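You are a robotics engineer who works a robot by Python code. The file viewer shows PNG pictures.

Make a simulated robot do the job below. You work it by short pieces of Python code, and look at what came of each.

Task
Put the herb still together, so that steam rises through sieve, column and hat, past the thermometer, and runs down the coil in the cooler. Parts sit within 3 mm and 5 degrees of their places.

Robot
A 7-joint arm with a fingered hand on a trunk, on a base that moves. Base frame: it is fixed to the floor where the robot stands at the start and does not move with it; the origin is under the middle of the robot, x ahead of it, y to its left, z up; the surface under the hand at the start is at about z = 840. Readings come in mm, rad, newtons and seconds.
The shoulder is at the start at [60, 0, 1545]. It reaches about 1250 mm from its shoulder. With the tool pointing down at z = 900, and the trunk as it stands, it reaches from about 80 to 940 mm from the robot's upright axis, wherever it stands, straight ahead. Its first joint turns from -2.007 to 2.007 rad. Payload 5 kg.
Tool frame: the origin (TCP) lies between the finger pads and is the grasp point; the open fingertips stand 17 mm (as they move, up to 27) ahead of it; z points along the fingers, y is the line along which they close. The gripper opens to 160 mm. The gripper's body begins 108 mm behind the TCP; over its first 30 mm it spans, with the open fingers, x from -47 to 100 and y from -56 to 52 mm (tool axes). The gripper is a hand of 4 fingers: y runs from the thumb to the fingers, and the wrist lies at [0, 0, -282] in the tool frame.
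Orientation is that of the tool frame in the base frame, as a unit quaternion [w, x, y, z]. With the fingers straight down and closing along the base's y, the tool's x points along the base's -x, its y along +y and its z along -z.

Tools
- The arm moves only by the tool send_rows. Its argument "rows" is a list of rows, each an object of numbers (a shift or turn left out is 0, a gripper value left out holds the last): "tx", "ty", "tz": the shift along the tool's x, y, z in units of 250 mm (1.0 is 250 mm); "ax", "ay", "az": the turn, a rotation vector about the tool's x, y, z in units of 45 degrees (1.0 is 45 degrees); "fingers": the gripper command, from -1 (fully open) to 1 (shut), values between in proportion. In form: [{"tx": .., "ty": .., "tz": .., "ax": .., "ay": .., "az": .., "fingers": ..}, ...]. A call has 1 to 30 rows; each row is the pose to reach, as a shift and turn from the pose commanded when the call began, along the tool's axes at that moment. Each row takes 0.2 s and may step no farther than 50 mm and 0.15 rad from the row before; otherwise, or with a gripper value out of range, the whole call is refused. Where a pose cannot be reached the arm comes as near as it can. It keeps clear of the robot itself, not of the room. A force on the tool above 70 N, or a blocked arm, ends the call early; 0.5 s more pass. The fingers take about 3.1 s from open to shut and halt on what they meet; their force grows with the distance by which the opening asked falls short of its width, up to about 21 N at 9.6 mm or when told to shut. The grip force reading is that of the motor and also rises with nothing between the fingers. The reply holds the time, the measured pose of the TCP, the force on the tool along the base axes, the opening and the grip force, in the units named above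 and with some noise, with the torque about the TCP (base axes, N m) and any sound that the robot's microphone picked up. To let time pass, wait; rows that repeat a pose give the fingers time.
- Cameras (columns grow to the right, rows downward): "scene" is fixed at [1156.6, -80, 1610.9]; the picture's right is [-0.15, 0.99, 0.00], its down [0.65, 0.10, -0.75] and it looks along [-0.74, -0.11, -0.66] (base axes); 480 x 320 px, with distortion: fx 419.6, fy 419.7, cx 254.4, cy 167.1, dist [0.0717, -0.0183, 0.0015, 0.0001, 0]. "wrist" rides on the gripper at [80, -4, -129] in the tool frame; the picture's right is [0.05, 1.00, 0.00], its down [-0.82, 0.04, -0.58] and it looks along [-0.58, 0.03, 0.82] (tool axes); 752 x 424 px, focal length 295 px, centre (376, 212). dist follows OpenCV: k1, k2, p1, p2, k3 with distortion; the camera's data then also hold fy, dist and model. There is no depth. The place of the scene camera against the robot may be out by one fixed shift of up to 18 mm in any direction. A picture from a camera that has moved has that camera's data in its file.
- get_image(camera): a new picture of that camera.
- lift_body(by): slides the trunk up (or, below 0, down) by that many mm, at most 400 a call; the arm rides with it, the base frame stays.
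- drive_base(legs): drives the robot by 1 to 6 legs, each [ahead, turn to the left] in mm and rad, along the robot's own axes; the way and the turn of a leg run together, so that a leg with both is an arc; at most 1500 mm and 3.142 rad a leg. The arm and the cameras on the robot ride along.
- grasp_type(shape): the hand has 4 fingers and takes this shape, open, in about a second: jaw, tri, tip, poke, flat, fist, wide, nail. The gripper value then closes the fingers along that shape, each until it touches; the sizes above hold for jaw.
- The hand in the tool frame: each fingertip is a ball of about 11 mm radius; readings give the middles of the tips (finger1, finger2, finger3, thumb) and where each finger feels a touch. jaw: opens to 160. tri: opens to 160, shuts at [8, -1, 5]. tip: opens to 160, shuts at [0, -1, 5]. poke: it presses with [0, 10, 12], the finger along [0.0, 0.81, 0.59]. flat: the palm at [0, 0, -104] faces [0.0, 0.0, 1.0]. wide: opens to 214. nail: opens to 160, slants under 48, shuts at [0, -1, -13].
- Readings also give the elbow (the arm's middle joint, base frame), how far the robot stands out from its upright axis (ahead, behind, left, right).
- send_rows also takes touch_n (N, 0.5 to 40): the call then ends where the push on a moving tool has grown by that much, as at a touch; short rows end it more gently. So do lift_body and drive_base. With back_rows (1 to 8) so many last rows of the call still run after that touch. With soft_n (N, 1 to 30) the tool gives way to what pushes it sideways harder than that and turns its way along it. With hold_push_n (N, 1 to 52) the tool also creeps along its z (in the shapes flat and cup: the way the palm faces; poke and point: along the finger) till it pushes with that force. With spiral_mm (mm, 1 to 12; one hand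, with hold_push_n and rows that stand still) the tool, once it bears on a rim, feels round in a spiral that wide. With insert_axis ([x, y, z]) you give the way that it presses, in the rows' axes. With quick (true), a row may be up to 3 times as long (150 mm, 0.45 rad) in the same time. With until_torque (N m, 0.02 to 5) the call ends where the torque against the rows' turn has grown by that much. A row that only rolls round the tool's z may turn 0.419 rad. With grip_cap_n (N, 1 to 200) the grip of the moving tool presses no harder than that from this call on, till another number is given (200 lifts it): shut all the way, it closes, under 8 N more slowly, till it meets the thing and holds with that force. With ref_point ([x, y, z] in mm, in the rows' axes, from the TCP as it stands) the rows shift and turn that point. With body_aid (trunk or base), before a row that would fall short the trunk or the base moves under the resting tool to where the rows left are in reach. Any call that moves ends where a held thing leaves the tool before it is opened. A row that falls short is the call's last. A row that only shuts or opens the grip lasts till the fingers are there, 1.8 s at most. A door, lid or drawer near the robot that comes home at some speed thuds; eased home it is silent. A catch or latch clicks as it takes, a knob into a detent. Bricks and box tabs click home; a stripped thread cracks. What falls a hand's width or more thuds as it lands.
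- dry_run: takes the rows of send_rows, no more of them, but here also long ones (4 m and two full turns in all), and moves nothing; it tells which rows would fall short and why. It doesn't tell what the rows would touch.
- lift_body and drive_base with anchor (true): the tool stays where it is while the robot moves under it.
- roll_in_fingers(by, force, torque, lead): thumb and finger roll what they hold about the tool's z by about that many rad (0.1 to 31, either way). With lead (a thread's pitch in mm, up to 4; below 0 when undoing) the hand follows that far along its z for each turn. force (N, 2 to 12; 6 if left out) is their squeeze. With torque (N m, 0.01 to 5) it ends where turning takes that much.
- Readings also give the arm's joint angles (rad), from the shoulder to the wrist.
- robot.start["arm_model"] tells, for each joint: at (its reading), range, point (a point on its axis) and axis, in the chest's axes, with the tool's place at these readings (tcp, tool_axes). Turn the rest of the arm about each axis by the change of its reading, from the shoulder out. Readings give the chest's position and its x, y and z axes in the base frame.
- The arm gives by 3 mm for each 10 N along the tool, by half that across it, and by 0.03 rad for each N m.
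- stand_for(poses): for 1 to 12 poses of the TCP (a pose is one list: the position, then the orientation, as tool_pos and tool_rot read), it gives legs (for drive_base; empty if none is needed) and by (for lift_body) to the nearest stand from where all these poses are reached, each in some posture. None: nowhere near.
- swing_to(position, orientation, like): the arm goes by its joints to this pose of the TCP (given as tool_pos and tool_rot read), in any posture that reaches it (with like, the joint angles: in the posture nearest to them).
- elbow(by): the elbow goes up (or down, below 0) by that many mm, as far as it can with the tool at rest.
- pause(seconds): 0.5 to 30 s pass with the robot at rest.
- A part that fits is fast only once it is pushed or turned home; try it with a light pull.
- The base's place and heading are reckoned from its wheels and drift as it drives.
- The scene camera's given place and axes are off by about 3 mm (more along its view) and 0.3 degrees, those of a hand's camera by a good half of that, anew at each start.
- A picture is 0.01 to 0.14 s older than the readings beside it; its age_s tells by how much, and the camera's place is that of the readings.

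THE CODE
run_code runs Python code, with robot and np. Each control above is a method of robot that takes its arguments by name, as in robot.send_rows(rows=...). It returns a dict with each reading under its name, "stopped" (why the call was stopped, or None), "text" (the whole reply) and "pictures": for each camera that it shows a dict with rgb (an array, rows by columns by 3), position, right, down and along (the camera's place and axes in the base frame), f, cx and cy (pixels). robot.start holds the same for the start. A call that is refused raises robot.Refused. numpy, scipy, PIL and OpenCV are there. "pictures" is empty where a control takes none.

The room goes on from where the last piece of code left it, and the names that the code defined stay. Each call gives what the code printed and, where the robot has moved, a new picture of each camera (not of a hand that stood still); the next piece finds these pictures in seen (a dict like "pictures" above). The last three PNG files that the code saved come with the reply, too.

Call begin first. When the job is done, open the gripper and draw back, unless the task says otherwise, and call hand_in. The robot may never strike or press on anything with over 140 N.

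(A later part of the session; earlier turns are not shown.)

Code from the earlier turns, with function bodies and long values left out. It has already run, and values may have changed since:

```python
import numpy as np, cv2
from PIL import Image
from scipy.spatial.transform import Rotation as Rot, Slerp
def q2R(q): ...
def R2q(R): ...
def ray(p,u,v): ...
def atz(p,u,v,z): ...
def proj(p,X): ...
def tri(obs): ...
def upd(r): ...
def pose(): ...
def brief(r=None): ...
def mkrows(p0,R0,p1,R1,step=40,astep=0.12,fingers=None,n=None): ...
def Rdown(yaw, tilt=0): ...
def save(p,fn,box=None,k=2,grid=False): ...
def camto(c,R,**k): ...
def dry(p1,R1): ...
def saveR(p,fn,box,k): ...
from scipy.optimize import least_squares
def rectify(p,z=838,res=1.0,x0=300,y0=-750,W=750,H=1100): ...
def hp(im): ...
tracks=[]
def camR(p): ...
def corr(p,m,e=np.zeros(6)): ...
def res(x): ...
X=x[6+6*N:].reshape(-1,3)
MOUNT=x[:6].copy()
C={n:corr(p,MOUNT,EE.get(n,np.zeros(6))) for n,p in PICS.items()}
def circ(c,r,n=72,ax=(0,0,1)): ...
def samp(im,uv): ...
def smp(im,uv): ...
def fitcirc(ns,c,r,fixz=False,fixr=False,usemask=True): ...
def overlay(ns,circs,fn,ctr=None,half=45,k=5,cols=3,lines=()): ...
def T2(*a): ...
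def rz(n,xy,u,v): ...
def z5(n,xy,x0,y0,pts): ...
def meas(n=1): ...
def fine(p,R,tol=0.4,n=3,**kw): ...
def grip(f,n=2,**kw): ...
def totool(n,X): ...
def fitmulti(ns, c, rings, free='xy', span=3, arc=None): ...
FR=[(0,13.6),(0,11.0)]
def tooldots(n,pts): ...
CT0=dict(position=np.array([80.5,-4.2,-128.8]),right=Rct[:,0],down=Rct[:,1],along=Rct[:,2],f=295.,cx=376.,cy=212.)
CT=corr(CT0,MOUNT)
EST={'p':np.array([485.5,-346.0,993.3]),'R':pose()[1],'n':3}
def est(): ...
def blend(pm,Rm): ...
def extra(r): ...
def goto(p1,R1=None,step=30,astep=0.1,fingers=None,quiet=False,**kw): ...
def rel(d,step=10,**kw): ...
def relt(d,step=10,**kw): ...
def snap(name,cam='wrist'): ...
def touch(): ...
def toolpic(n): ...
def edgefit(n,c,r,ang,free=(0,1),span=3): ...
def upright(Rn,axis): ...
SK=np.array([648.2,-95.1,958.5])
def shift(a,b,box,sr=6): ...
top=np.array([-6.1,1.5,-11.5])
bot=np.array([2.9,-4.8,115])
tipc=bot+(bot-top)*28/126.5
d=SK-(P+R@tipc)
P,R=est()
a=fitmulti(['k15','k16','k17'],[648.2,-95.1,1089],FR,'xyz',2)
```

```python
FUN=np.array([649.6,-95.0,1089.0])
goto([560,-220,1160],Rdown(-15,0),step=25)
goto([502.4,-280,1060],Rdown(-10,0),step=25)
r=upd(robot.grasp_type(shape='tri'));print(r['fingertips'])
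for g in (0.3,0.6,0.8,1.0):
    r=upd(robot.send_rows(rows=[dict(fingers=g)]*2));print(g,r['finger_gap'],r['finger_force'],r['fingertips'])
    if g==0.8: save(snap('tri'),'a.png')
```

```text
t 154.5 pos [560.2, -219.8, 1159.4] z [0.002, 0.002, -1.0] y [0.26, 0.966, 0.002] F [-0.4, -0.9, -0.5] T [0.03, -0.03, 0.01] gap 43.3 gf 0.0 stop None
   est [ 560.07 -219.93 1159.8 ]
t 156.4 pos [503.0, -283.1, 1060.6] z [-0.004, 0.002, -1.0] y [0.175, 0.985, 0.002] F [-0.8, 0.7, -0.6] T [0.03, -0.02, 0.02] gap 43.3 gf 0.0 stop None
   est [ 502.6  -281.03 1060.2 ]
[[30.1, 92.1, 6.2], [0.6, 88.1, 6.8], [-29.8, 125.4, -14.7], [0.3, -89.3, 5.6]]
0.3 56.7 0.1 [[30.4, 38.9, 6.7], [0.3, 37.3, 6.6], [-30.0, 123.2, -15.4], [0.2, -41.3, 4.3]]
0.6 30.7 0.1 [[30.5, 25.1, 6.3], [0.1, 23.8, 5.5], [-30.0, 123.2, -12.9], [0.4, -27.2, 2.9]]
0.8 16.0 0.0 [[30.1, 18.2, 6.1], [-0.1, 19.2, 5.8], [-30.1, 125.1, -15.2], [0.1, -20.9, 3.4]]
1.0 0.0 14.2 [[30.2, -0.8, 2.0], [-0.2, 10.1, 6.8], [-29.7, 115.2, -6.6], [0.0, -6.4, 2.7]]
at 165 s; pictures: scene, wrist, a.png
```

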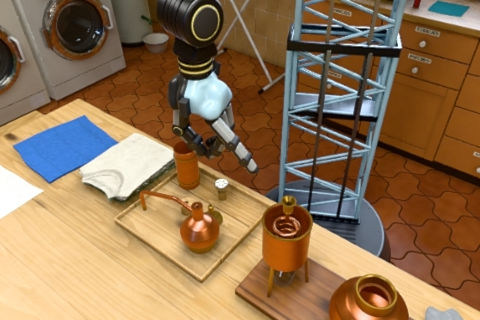

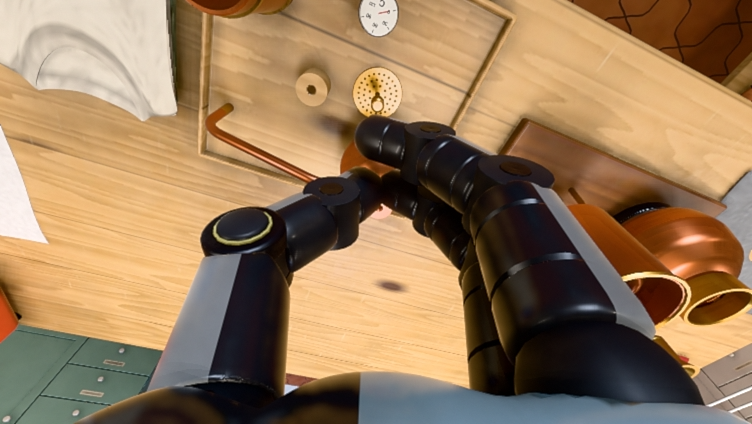

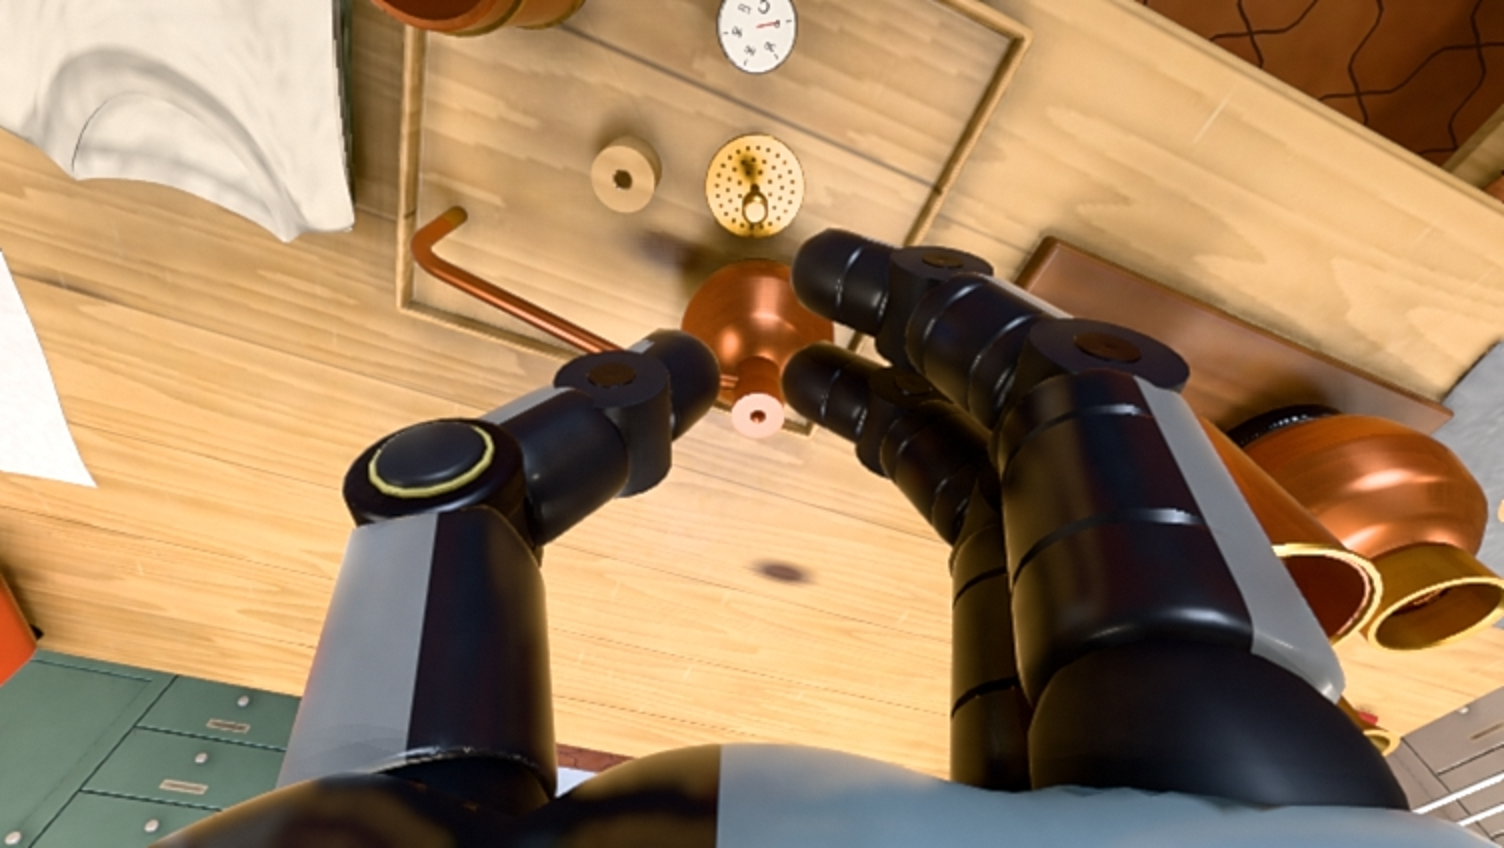

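```python
grip(0.3,2)
r=upd(robot.grasp_type(shape='tip'));grip(0.58,3)
snap('v1');a=fitmulti(['v1'],[502.4,-280.7,845.4],[(0,26.9),(44.1,4.9)]);print(a)
SVp=a.copy()
goto([SVp[0],SVp[1],950],Rdown(-10),step=12);snap('v2')
a=fitmulti(['v2'],SVp,[(0,26.9),(44.1,4.9)]);print(a,totool('v2',a))
goto([SVp[0],SVp[1],915],Rdown(-10),step=5,touch_n=3);snap('v3')
a=fitmulti(['v3'],SVp,[(0,26.9),(44.1,4.9)]);print(a,totool('v3',a))
overlay(['v1','v2','v3'],[[*a,26.9],[a[0],a[1],889.5,4.9]],'a.png',half=80,k=3.5,cols=3)
```

```text
t 166.7 pos [503.2, -283.0, 1060.7] z [-0.004, 0.002, -1.0] y [0.175, 0.985, 0.002] F [-0.1, 0.0, 0.7] T [-0.02, 0.01, 0.02] gap 54.4 gf 0.1 stop None
[[29.7, 37.5, 8.0], [0.6, 37.8, 5.8], [-30.6, 123.3, -15.4], [0.2, -39.6, 4.1]] []
t 170.9 pos [503.2, -282.9, 1060.7] z [-0.004, 0.002, -1.0] y [0.175, 0.985, 0.002] F [0.2, -0.3, 1.0] T [0.0, 0.02, 0.01] gap 33.9 gf 0.1 stop None
[[29.8, 125.6, -15.6], [0.4, 25.6, 5.6], [-29.9, 123.8, -13.5], [0.3, -29.7, 3.9]] []
[ 503.56 -280.61  845.4 ]
t 173.5 pos [504.1, -279.5, 952.0] z [-0.004, 0.002, -1.0] y [0.175, 0.985, 0.002] F [-0.1, 0.1, -0.1] T [0.0, -0.01, -0.01] gap 33.2 gf 0.2 stop None
   est [ 503.74 -280.24  950.67]
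[ 504.03 -281.46  845.4 ] [ -1.07  -1.23 105.6 ]
t 175.4 pos [505.6, -281.3, 914.0] z [-0.004, 0.002, -1.0] y [0.175, 0.985, 0.002] F [0.1, 0.2, 0.2] T [0.03, -0.01, 0.02] gap 33.2 gf 0.0 stop None
   est [ 503.96 -280.75  914.8 ]
[ 503.6  -281.32  845.4 ] [ 0.18 -0.65 69.27]
at 175 s; pictures: scene, wrist, a.png
```

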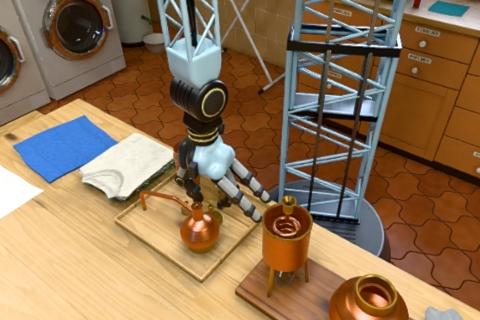

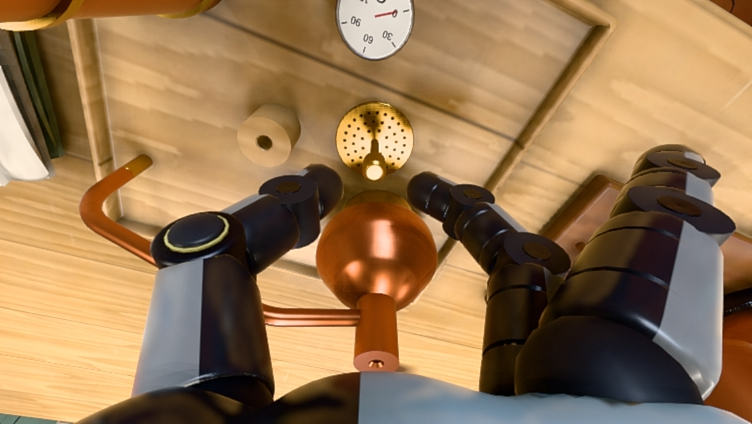

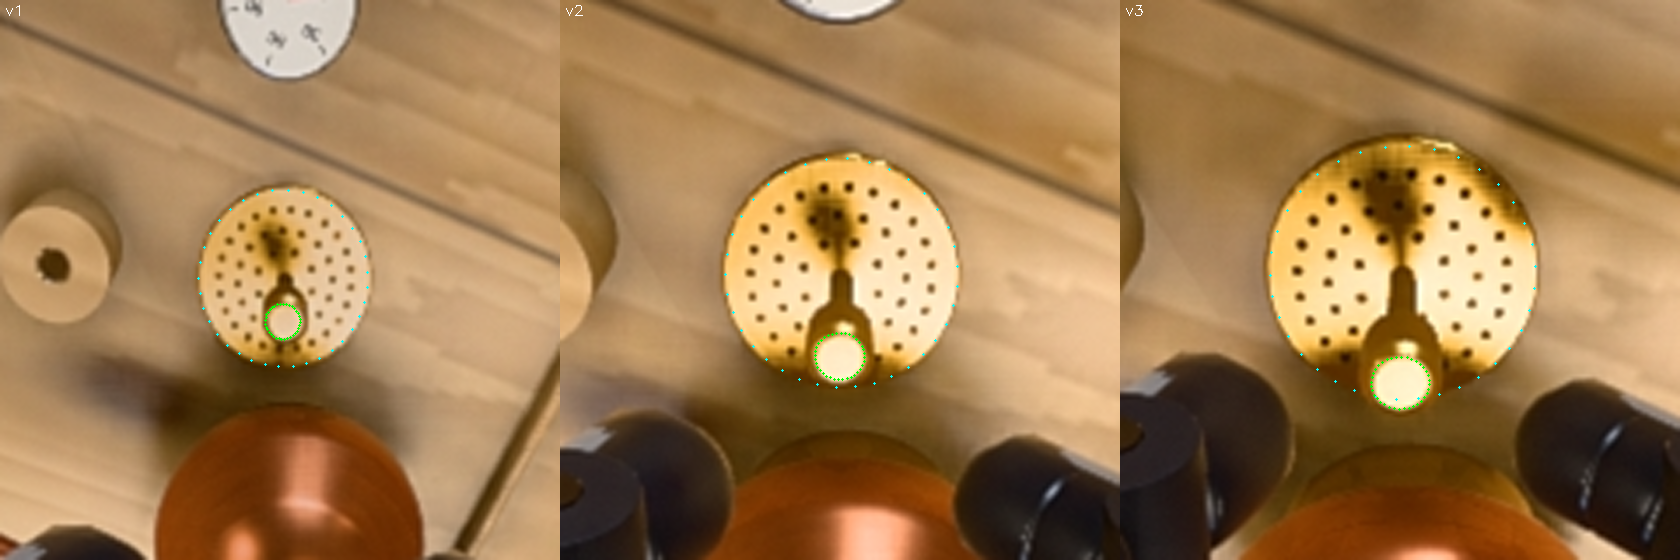

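```python
SR=[(0,26.9),(44.1,4.9)]
goto([503.8,-281.0,887.5],Rdown(-10),step=3,touch_n=3);meas();snap('v4')
a=fitmulti(['v4'],SVp,SR);t=totool('v4',a);print(a,t)
if abs(t[0]-0.4)>0.6 or abs(t[1]+0.5)>0.8:
    relt([t[0]-0.4,t[1]+0.5,0]);snap('v4');a=fitmulti(['v4'],SVp,SR);t=totool('v4',a);print(a,t)
grip(0.78,1);grip(1,3,grip_cap_n=3);snap('v5');b=fitmulti(['v5'],a,SR,span=4);print(b,totool('v5',b))
overlay(['v4','v5'],[[*a,26.9],[a[0],a[1],889.5,4.9]],'a.png',half=80,k=4.5,cols=2)
```

```text
t 177.7 pos [505.6, -280.6, 888.2] z [-0.004, 0.002, -1.0] y [0.175, 0.985, 0.002] F [-0.7, 0.3, 0.6] T [0.01, 0.0, -0.03] gap 33.2 gf 0.0 stop None
   est [ 504.1  -280.93  887.62]
[ 504.44 -281.62  845.4 ] [-0.43 -0.68 42.09]
t 178.8 pos [505.8, -280.8, 888.1] z [-0.004, 0.002, -1.0] y [0.175, 0.985, 0.002] F [0.8, 0.1, 0.3] T [0.0, 0.01, 0.01] gap 33.2 gf 0.1 stop None
   est [ 505.09 -281.15  887.59]
[ 505.48 -281.92  845.4 ] [-0.58 -0.72 42.19]
t 180.1 pos [505.9, -280.8, 888.1] z [-0.004, 0.002, -1.0] y [0.175, 0.985, 0.002] F [0.9, -0.1, -0.4] T [0.0, -0.02, 0.03] gap 17.8 gf 0.0 stop None
[[30.3, 124.1, -15.0], [0.1, 18.3, 6.5], [-29.9, 126.0, -14.7], [-0.7, -22.2, 4.1]] []
t 181.6 pos [506.0, -281.0, 887.9] z [-0.004, 0.002, -1.0] y [0.175, 0.985, 0.002] F [0.1, 0.5, -0.3] T [-0.01, -0.01, 0.03] gap 10.7 gf 3.2 stop None
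[[29.6, 114.6, -7.2], [-0.8, 16.2, 5.9], [-30.0, 114.2, -5.5], [0.2, -18.3, 4.6]] []
[ 505.69 -280.68  845.4 ] [-0.68  0.51 42.01]
at 182 s; pictures: scene, wrist, a.png
```

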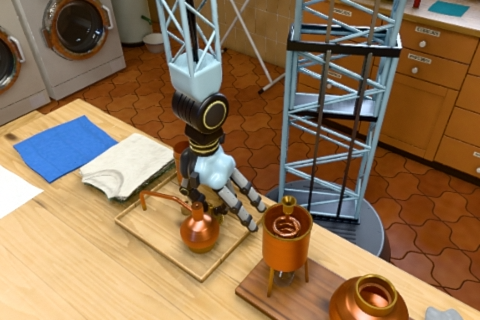

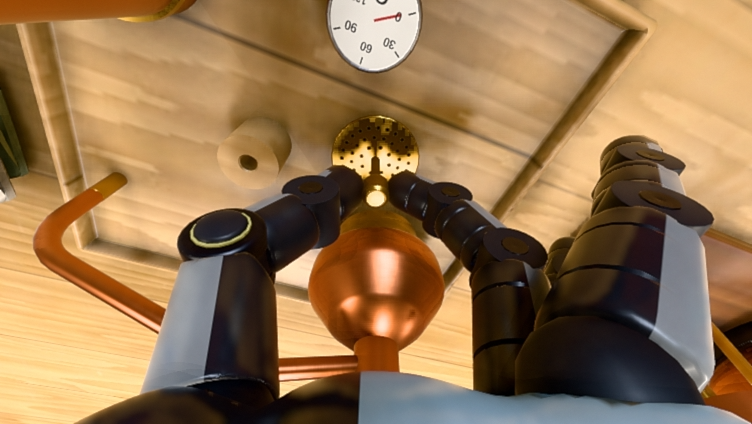

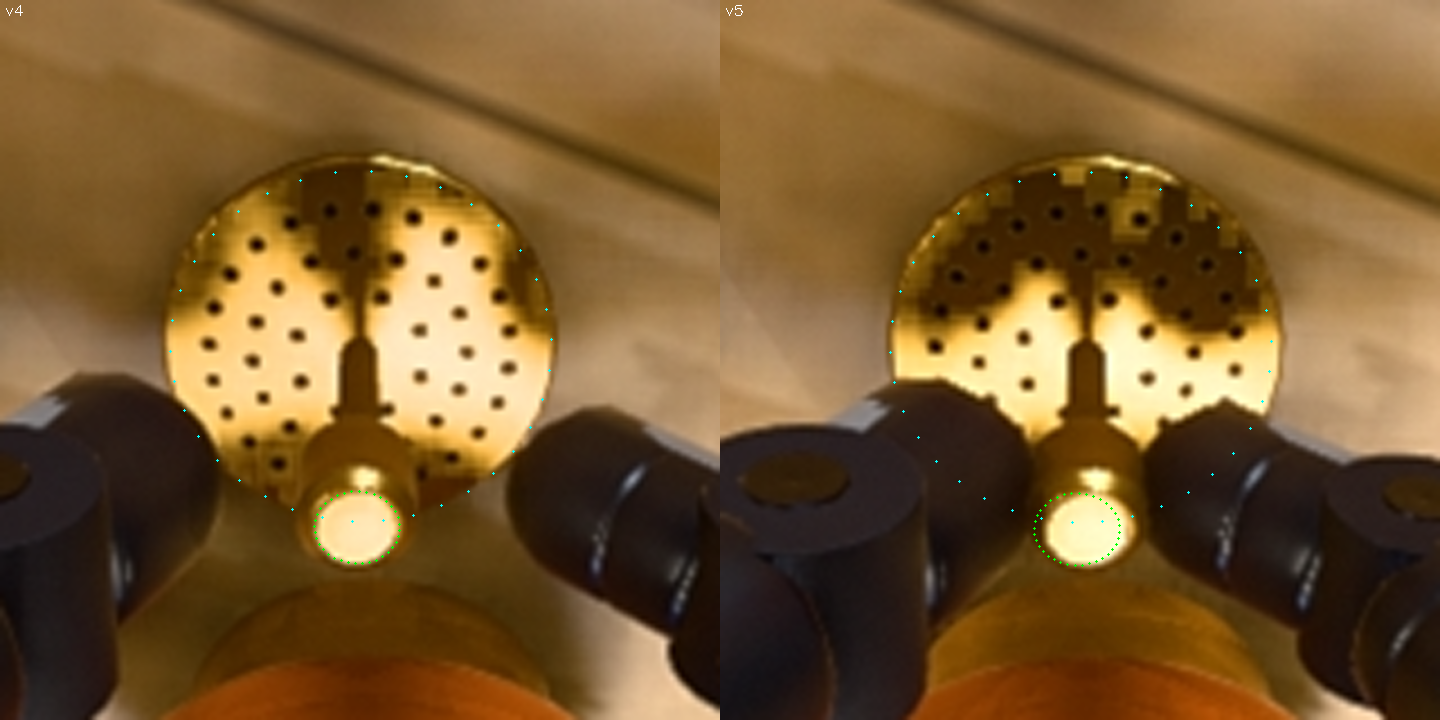

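```python
grip(1,2,grip_cap_n=8);snap('v6');print(shift('v5','v6',(350,120,402,165)),shift('v5','v6',(366,186,386,206)))
rel([0,0,15],step=3);meas(3);print(touch());snap('v7');print(shift('v6','v7',(350,120,402,165)),shift('v6','v7',(366,186,386,206)))
Image.fromarray(np.hstack([cv2.resize(C[n]['rgb'][100:230,310:440],None,fx=4,fy=4,interpolation=cv2.INTER_CUBIC) for n in ('v5','v6','v7')])).save('a.png')
```

```text
t 182.5 pos [506.0, -281.0, 887.8] z [-0.004, 0.002, -1.0] y [0.175, 0.985, 0.002] F [0.5, 0.2, 0.3] T [-0.03, 0.02, -0.01] gap 10.2 gf 7.7 stop None
[[29.8, 97.5, 3.3], [-0.2, 14.5, 5.7], [-30.2, 105.0, -0.4], [0.5, -17.1, 4.1]] []
[-0.15  0.1   0.93] [0.06 0.07 0.98]
t 184.1 pos [505.1, -281.2, 902.0] z [-0.004, 0.002, -1.0] y [0.175, 0.985, 0.002] F [0.6, -0.4, -0.8] T [0.01, 0.0, -0.02] gap 10.2 gf 8.1 stop None
   est [ 505.   -281.12  902.34]
['mean force: [-0.18, 0.14, -0.66]', 'touch: [-, [0.8, 6.9, 6.6], -, [1.0, -7.3, 3.5]]']
[-0.9   0.11  0.93] [0.92 0.15 0.97]
at 186 s; pictures: scene, wrist, a.png
```

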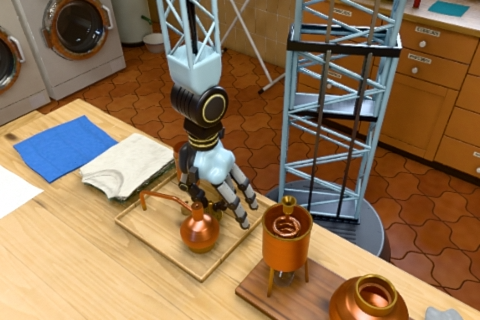

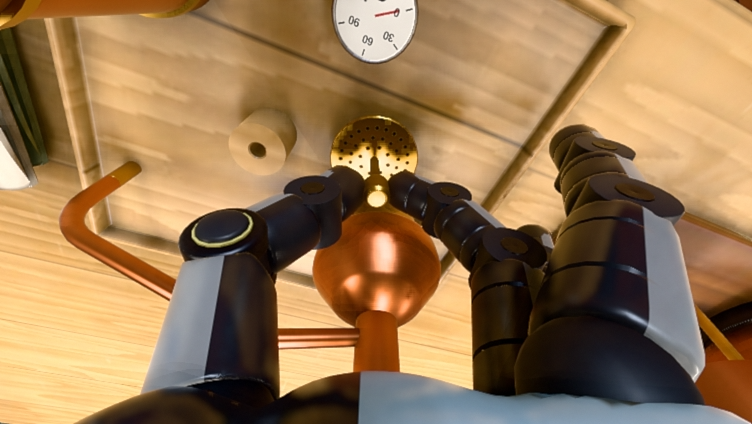

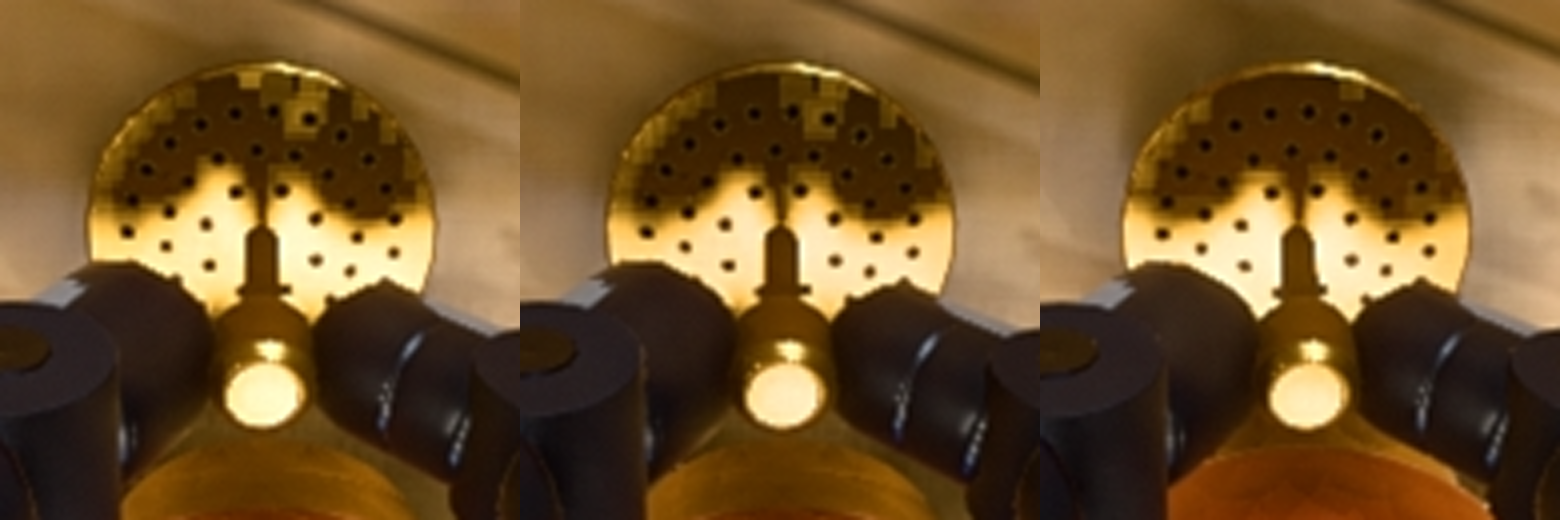

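```python
rel([-15,2,0],step=3)
rel([0,0,100],step=8,touch_n=3)
goto([500,-250,1180],Rdown(-20),step=15)
POT=np.array([732.4,63.9,0])
goto([POT[0],POT[1],1180],Rdown(-28),step=18);meas();print(touch());snap('v8')
print(shift('v7','v8',(350,120,402,165)),shift('v7','v8',(366,186,386,206)))
goto([POT[0],POT[1],1075],Rdown(-28),step=10);meas();print(touch());snap('v9')
print(shift('v7','v9',(350,120,402,165)),shift('v7','v9',(366,186,386,206)))
PR=[(0.5,33),(-1,29.1)]
for n in ('v8','v9'):print(fitmulti([n],[732.4,63.9,988],PR))
overlay(['v8','v9'],[[732.4,63.9,988.5,33],[732.4,63.9,987,29.1]],'a.png',half=90,k=4,cols=2)
```

```text
t 187.4 pos [489.8, -278.7, 902.7] z [-0.004, 0.002, -1.0] y [0.175, 0.985, 0.002] F [0.2, 1.0, -1.0] T [0.0, -0.02, -0.01] gap 10.2 gf 8.0 stop None
   est [ 489.84 -278.91  902.19]
t 191.9 pos [489.7, -280.2, 1002.3] z [-0.002, 0.002, -1.0] y [0.175, 0.985, 0.002] F [0.3, -0.1, -0.8] T [-0.03, -0.01, 0.03] gap 10.1 gf 7.9 stop None
   est [ 489.82 -279.13 1002.21]
t 195.0 pos [500.8, -249.5, 1179.8] z [0.005, -0.007, -1.0] y [0.343, 0.939, -0.005] F [-0.4, 0.1, -1.8] T [0.01, 0.0, -0.04] gap 10.1 gf 8.1 stop None
   est [ 500.27 -249.83 1179.93]
t 200.0 pos [730.0, 65.4, 1179.3] z [0.003, -0.003, -1.0] y [0.464, 0.886, -0.001] F [0.4, -0.7, -0.2] T [-0.03, 0.0, -0.01] gap 10.1 gf 7.4 stop None
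   est [ 731.6    64.4  1179.77]
['mean force: [0.21, 0.38, -0.9]', 'touch: [-, [1.1, 6.7, 6.0], -, [0.7, -7.1, 4.1]]']
[0.29 0.12 0.69] [-1.31 -0.42  0.69]
t 203.2 pos [731.1, 65.5, 1076.2] z [0.003, -0.005, -1.0] y [0.471, 0.882, -0.003] F [0.7, 0.5, -0.3] T [0.03, -0.02, -0.01] gap 10.1 gf 8.0 stop None
   est [ 731.97   64.43 1075.4 ]
['mean force: [0.0, -0.07, -0.27]', 'touch: [-, [1.4, 6.5, 6.4], -, [1.1, -6.7, 4.3]]']
[0.29 0.12 0.73] [-1.23 -0.28  0.68]
[734.17  62.25 988.  ]
[735.03  62.74 988.  ]
at 204 s; pictures: scene, wrist, a.png
```

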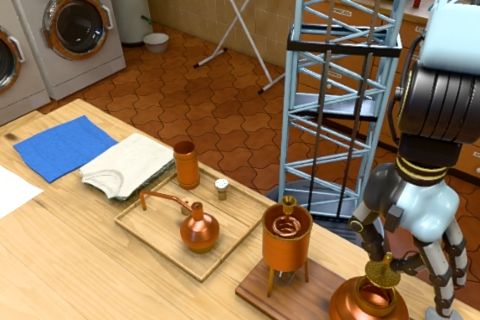

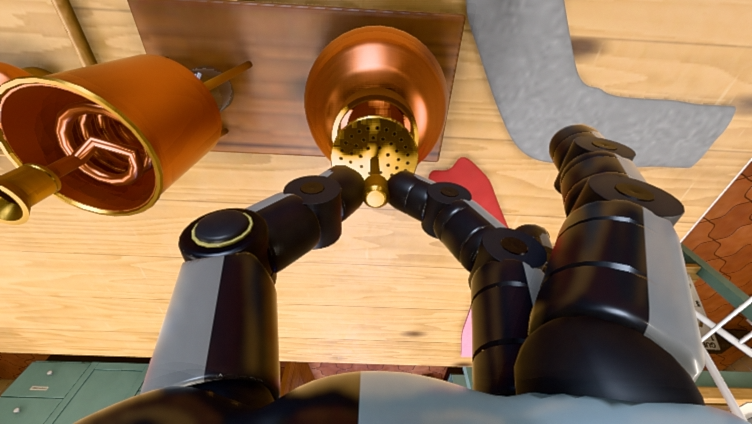

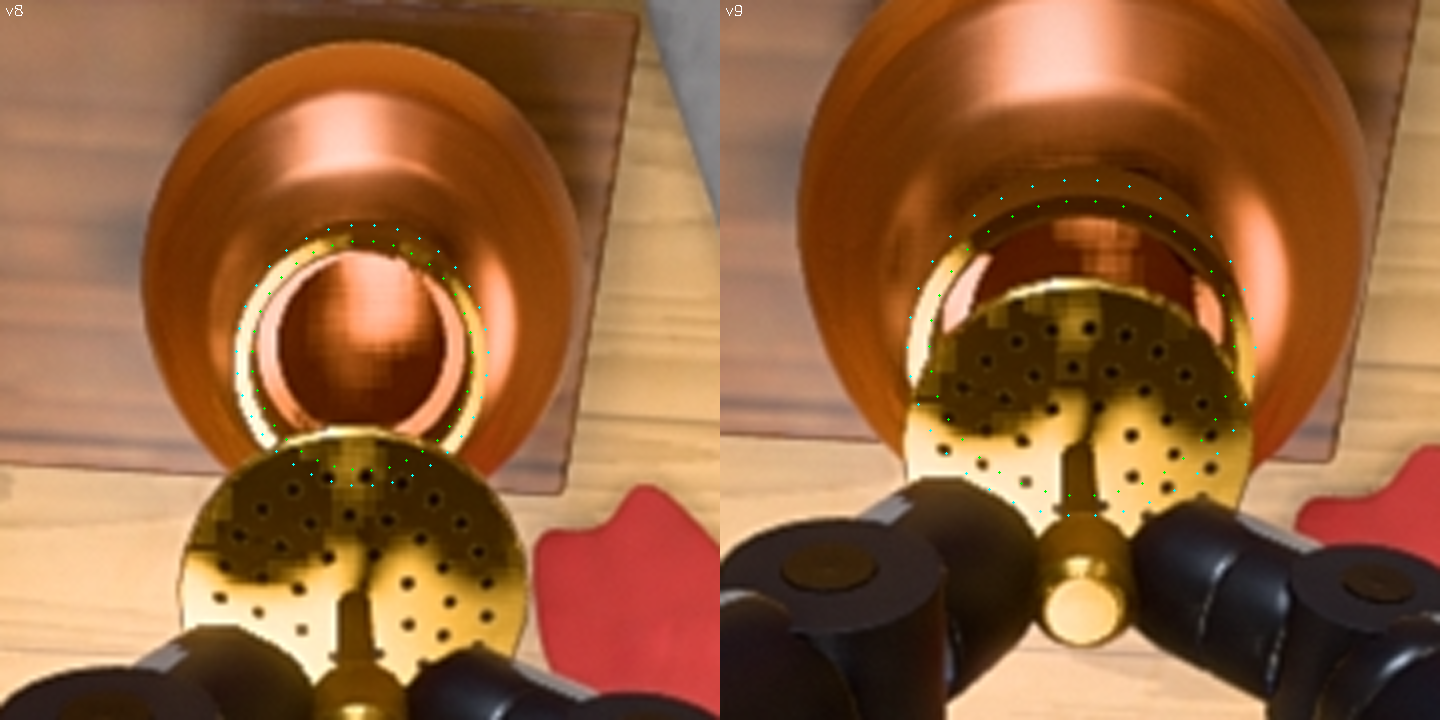

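```python
XB=X[:len(tracks)].copy()
GR={}
def gray(n):
    if n not in GR or GR[n][0] is not C[n]['rgb']:
        GR[n]=(C[n]['rgb'],cv2.cvtColor(C[n]['rgb'],cv2.COLOR_RGB2GRAY).astype(np.float32))
    return GR[n][1]
def patch(n,Xc,h):
    g=np.arange(-h,h+1.);A,B=np.meshgrid(g,g);P=np.stack([A.ravel()+Xc[0],B.ravel()+Xc[1],np.full(A.size,Xc[2])],1)
    if ((P-C[n]['position'])@C[n]['along']).min()<60: return None
    uv=proj(C[n],P).astype(np.float32).reshape(2*h+1,2*h+1,2)
    if uv.min()<1 or uv[...,0].max()>750 or uv[...,1].max()>422: return None
    im=cv2.remap(gray(n),uv[...,0],uv[...,1],cv2.INTER_CUBIC)
    return cv2.GaussianBlur(im,(0,0),1.0)-cv2.GaussianBlur(im,(0,0),5)
def localize(n,apply=True):
    O=[];W=[]
    for Xc,t in zip(XB,tracks):
        B=patch(n,Xc,20)
        if B is None: continue
        best=None
        for a in t:
            A=patch(a,Xc,20)
            if A is None: continue
            c=cv2.matchTemplate(B,A[6:-6,6:-6],cv2.TM_CCOEFF_NORMED);j,i=np.unravel_index(c.argmax(),c.shape)
            if c.max()>0.8 and 0<i<12 and 0<j<12 and (best is None or c.max()>best[0]):
                Hh=np.array([[c[j,i+1]-2*c[j,i]+c[j,i-1],(c[j+1,i+1]+c[j-1,i-1]-c[j+1,i-1]-c[j-1,i+1])/4],[0,c[j+1,i]-2*c[j,i]+c[j-1,i]]]);Hh[1,0]=Hh[0,1]
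                if np.linalg.eigvalsh(Hh).max()>-0.012: continue
                d=-np.linalg.solve(Hh,[(c[j,i+1]-c[j,i-1])/2,(c[j+1,i]-c[j-1,i])/2])
                if abs(d).max()<1: best=(c.max(),np.array([i-6+d[0],j-6+d[1],0]))
        if best: O.append(proj(C[n],Xc+best[1])[0]);W.append(Xc)
    O=np.array(O);W=np.array(W)
    if len(O)<6: print('few',len(O));return
    e=np.zeros(6);pr=np.array([1.2,1.2,1.0,3,3,3])
    for it in range(8):
        r=((proj(corr(C[n],e),W)-O)/0.3);w=np.repeat(1/np.sqrt(1+(np.linalg.norm(r,axis=1)/(6 if it<2 else 1.5))**2),2)
        e=least_squares(lambda e:np.r_[w*((proj(corr(C[n],e),W)-O)/0.3).ravel(),e/pr],e).x
    q=corr(C[n],e);R=camR(q)@camR(CT).T;P=q['position']-R@CT['position'];P0,R0=C[n]['tool']
    print('loc',n,len(O),'res',round(float(np.median(abs(r)))*.3,2),'dP',P-P0,'dR mrad',Rot.from_matrix(R@R0.T).as_rotvec()*1000)
    if apply:
        q['tool']=(P,R);C[n]=q
    return P,R
def adopt(n):
    o=localize(n)
    if o: EST.update(p=o[0],R=o[1],n=6)
localize('v8');adopt('v9')
for n in ('v8','v9'):print(fitmulti([n],[732.4,63.9,988],PR,span=1))
# disc in tool frame
n=toolpic('v9');dc=edgefit(n,[0,0,43],27.6,np.arange(-110,111,5));print('disc',dc)
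dc2=edgefit(toolpic('v4'),[0,0,43],27.6,np.arange(-110,111,5));print('disc v4',dc2)
overlay(['v8','v9'],[[732.4,63.9,988.5,33],[732.4,63.9,987,29.1]],'a.png',half=90,k=4,cols=2)
overlay([n,'v4T'],[[*dc,27.6]],'b.png',half=60,k=6,cols=2)
```

```text
loc v8 56 res 0.1 dP [-1.39  0.95  0.29] dR mrad [0.91 0.34 3.18]
loc v9 52 res 0.11 dP [-2.02  0.92  0.14] dR mrad [ 0.08  0.1  -0.45]
[732.77  63.37 988.  ]
[732.97  63.7  988.  ]
disc [ 0.52 -0.35 43.  ]
disc v4 [-0.6  -0.93 43.  ]
at 204 s; pictures: a.png, b.png
```

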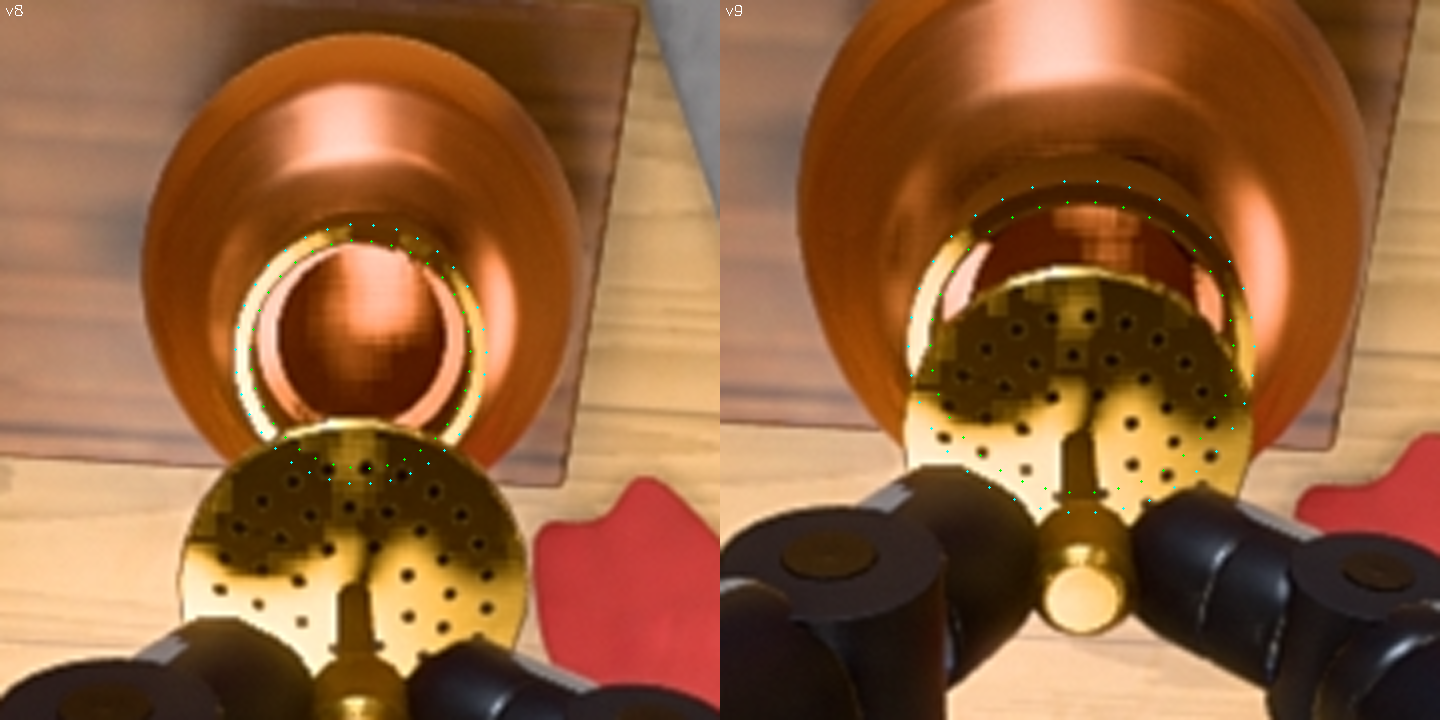

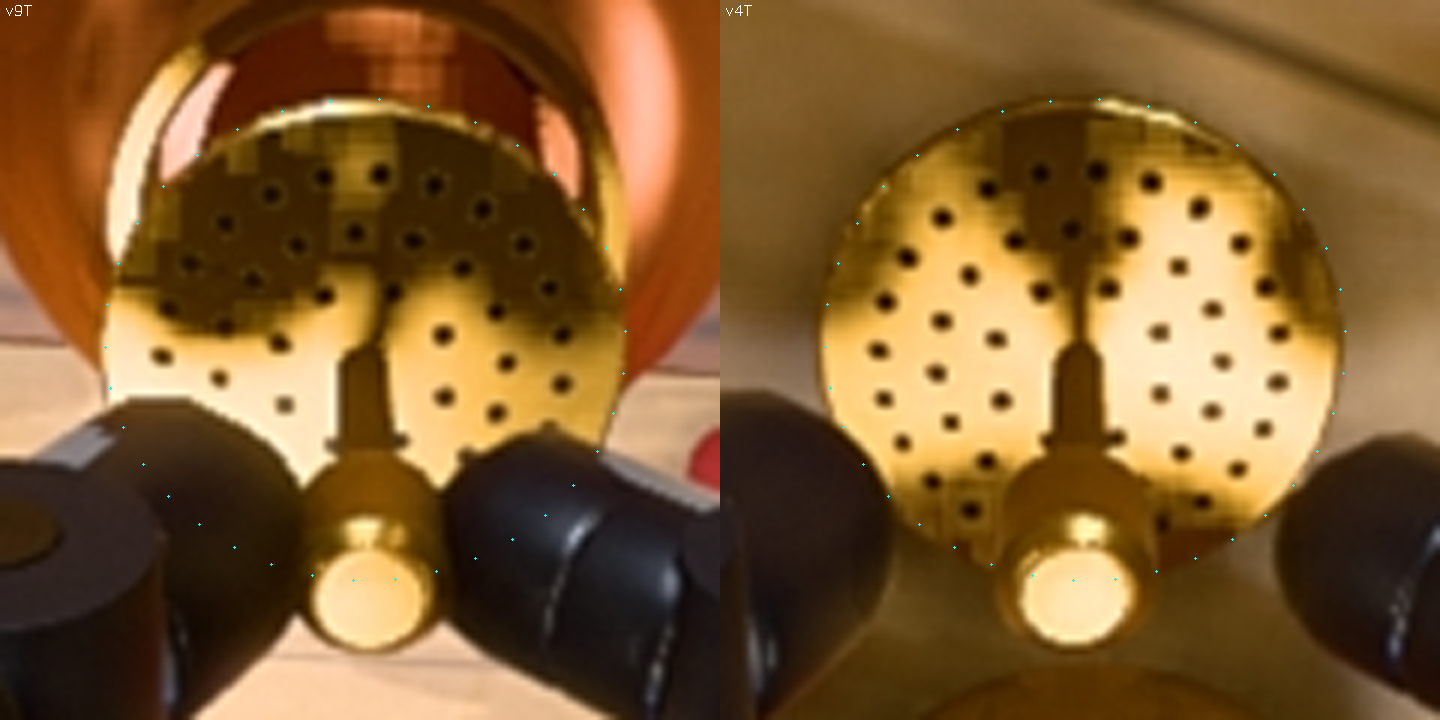

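```python
CT0['position']=CT0['position']+[1.6,0,0];CT=corr(CT0,MOUNT)
P,R=est();EST['p']=P-R@np.array([1.6,0,0])
dc=np.array([1.1,-0.6,43.]);kt=fitmulti([toolpic('v9')],[1,1,-2],[(0,4.9)],span=2);print(kt)
POT=np.array([732.5,63.8,0])
Rs=upright(Rdown(-28),[0,dc[1]-kt[1],45])
goto(POT+[0,0,1000]-Rs@dc,Rs,step=5,astep=0.01);meas();snap('v10');adopt('v10')
P,R=est();print('disc',P+R@dc);print(shift('v9','v10',(350,120,402,165)),shift('v9','v10',(366,186,386,206)))
overlay(['v10'],[[732.4,63.9,988.5,33],[732.4,63.9,987,29.1],[*(P+R@dc),27.3]],'a.png',half=80,k=5,cols=1)
```

```text
[ 0.89  0.41 -2.  ]
t 205.8 pos [734.7, 63.8, 1042.9] z [0.01, 0.022, -1.0] y [0.471, 0.882, 0.024] F [-0.4, 0.6, -0.8] T [-0.01, 0.01, 0.02] gap 10.1 gf 8.0 stop None
   est [ 733.53   63.1  1042.99]
loc v10 54 res 0.12 dP [ 0.29 -0.06 -0.23] dR mrad [ 3.1   3.06 -1.44]
disc [733.09  64.07 999.73]
[-0.06  0.02  0.94] [ 0.08 -0.07  0.93]
at 206 s; pictures: scene, wrist, a.png
```

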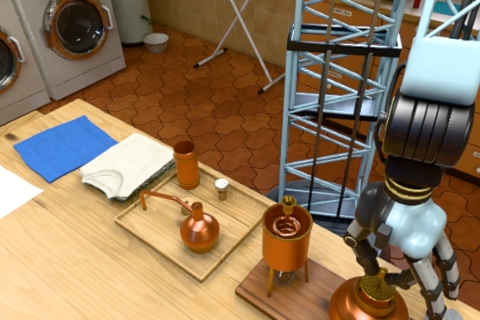

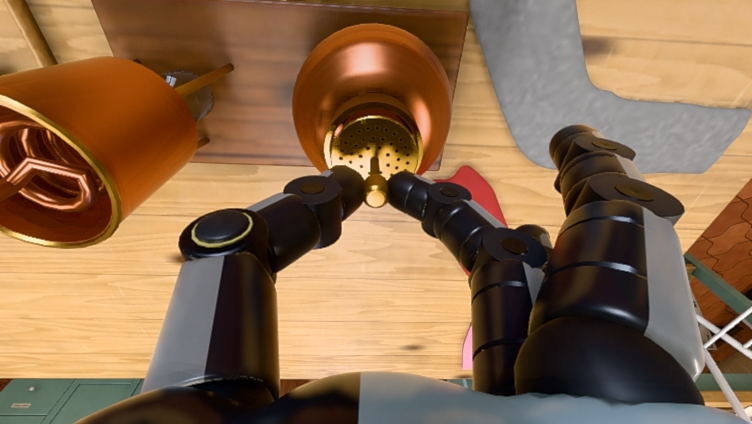

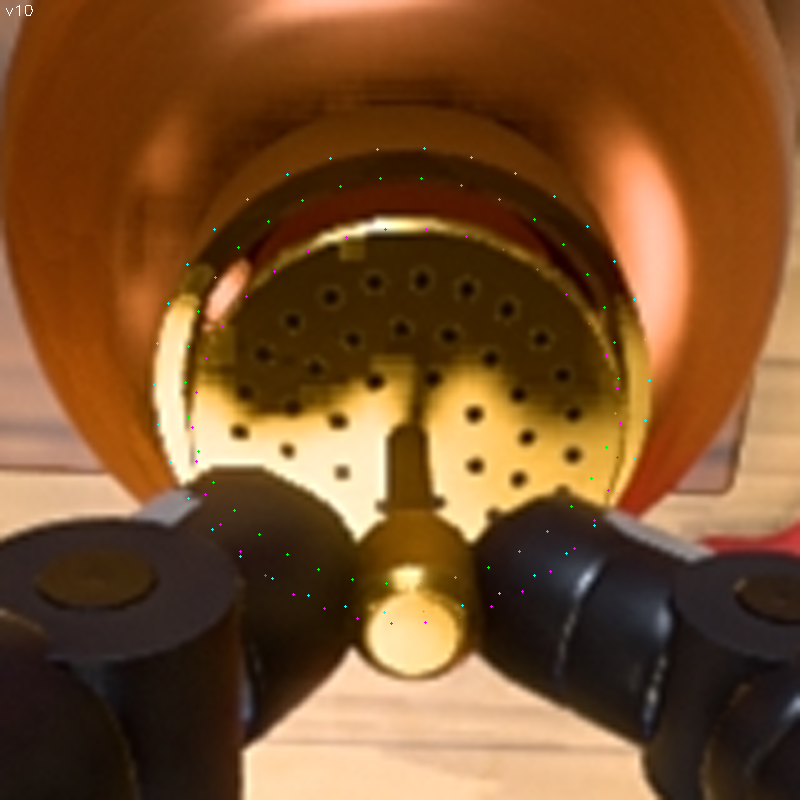

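```python
P0=EST['p'].copy()
r=rel([0,0,-20],step=1.0,touch_n=2.0);meas(2);print(touch());snap('v11')
print('disc',EST['p']+EST['R']@dc, shift('v10','v11',(350,120,402,165)),shift('v10','v11',(366,186,386,206)))
if not r['stopped']:
    r=rel([0,0,-15],step=0.8,touch_n=2.0);meas(2);print(touch());snap('v12');adopt('v12')
    print('disc',EST['p']+EST['R']@dc, shift('v10','v12',(350,130,402,165)),shift('v10','v12',(366,186,386,206)))
    save(C['v12'],'a.png',(290,70,460,230),5)
```

```text
t 210.8 pos [735.2, 63.5, 1022.9] z [0.008, 0.023, -1.0] y [0.471, 0.882, 0.024] F [-0.3, 0.7, -0.7] T [-0.02, -0.01, 0.04] gap 10.1 gf 8.4 stop None
   est [ 734.22   63.14 1022.75]
['mean force: [0.09, 0.1, -0.61]', 'touch: [-, [0.9, 7.1, 5.3], -, [2.0, -6.8, 3.7]]']
disc [733.45  64.02 979.76] [-0.01  0.02  0.96] [ 0.01 -0.1   0.98]
!! ["stopped in row 19: the force on the tool changed by as much as was asked; the commanded pose now lies on the row's line, as far along as the tool got"]
t 216.4 pos [735.2, 62.9, 1009.5] z [0.01, 0.022, -1.0] y [0.471, 0.882, 0.024] F [-0.7, -0.4, 1.3] T [0.04, -0.02, -0.04] gap 10.3 gf 8.0 stop stopped in row 19: the force on the tool changed by as much as was asked; the commanded pose now lies on the row's line, as far along as the tool got
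   est [ 735.2   62.9 1009.5]
['mean force: [-0.19, -0.58, 0.92]', 'touch: [-, [1.3, 7.4, 6.0], -, [0.2, -6.9, 3.8]]']
loc v12 57 res 0.1 dP [-0.45 -0.13 -0.45] dR mrad [2.13 1.07 1.76]
disc [733.72  63.53 966.09] [-0.05 -0.04  0.98] [-0.18  0.23  0.86]
at 217 s; pictures: scene, wrist, a.png
```

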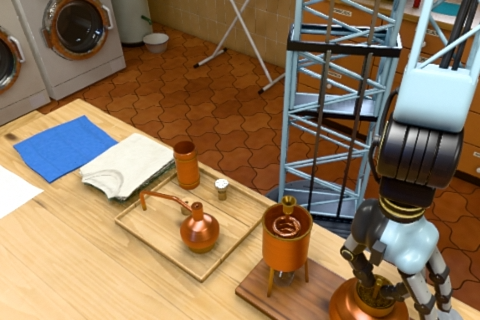

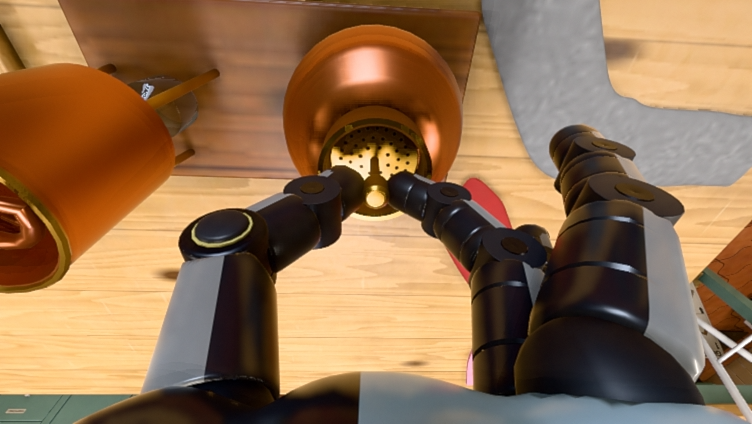

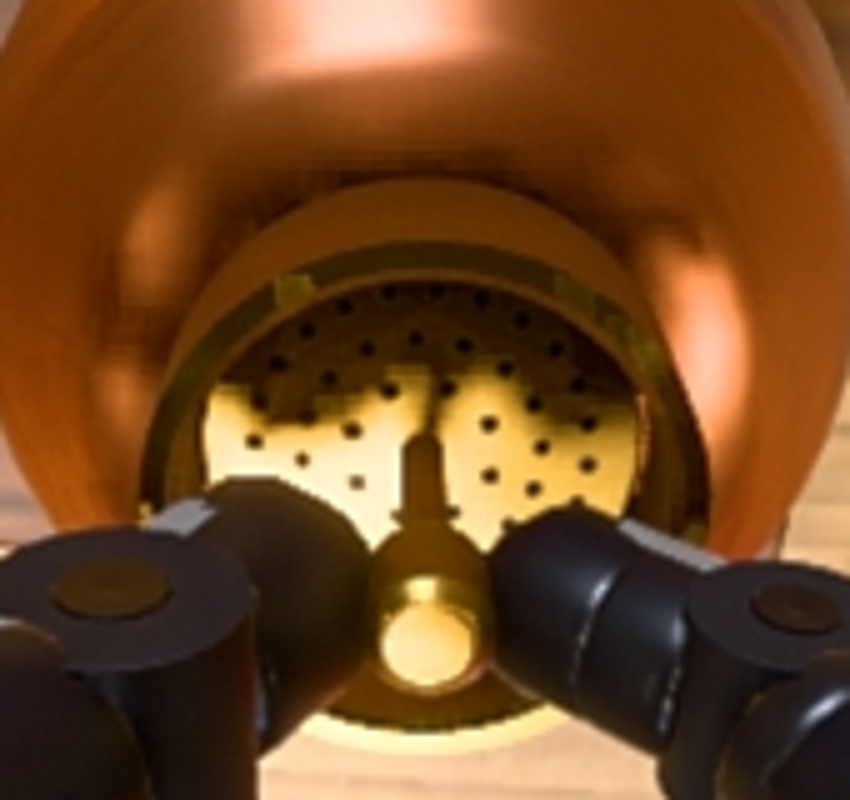

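```python
grip(0.8,2);grip(0.58,2)
rel([0,0,40],step=6)
goto([735,62,1085],Rdown(-28,22),step=8,astep=.06);snap('v13');adopt('v13')
a=fitmulti(['v13'],[732.5,63.8,967],[(0,26.9)],span=2);b=fitmulti(['v13'],[732.5,63.8,1011],[(0,4.9)],span=2);print(a,b)
overlay(['v13'],[[*a,26.9],[*b,4.9],[732.4,63.9,988.5,33]],'a.png',half=70,k=6,cols=1)
```

```text
t 218.3 pos [735.2, 63.0, 1009.2] z [0.008, 0.023, -1.0] y [0.471, 0.882, 0.024] F [0.3, 0.3, -1.0] T [0.0, 0.0, -0.01] gap 13.6 gf 0.0 stop None
[[29.8, 94.8, 4.4], [0.0, 16.9, 5.5], [-30.3, 94.9, 4.9], [0.0, -19.5, 3.8]] []
t 219.6 pos [735.2, 62.9, 1009.2] z [0.01, 0.022, -1.0] y [0.471, 0.882, 0.024] F [0.5, -0.2, 0.0] T [0.04, 0.02, -0.01] gap 34.3 gf 0.1 stop None
[[29.9, 120.9, -11.1], [0.0, 26.2, 6.3], [-29.9, 123.5, -14.5], [0.2, -30.3, 4.3]] []
t 221.5 pos [735.0, 62.3, 1049.3] z [0.01, 0.022, -1.0] y [0.471, 0.882, 0.024] F [0.2, 1.4, 0.5] T [-0.01, 0.0, 0.01] gap 33.6 gf 0.2 stop None
   est [ 734.68   62.48 1049.12]
t 223.2 pos [736.1, 60.9, 1084.9] z [-0.324, 0.171, -0.93] y [0.465, 0.886, 0.001] F [0.2, -0.9, -0.1] T [-0.01, 0.03, -0.02] gap 33.6 gf 0.0 stop None
   est [ 735.18   61.82 1084.98]
loc v13 145 res 0.09 dP [-0.04 -0.94 -1.4 ] dR mrad [-3.12 -4.68  4.93]
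[732.21  64.51 967.  ] [ 732.59   63.55 1011.  ]
at 223 s; pictures: scene, wrist, a.png
```

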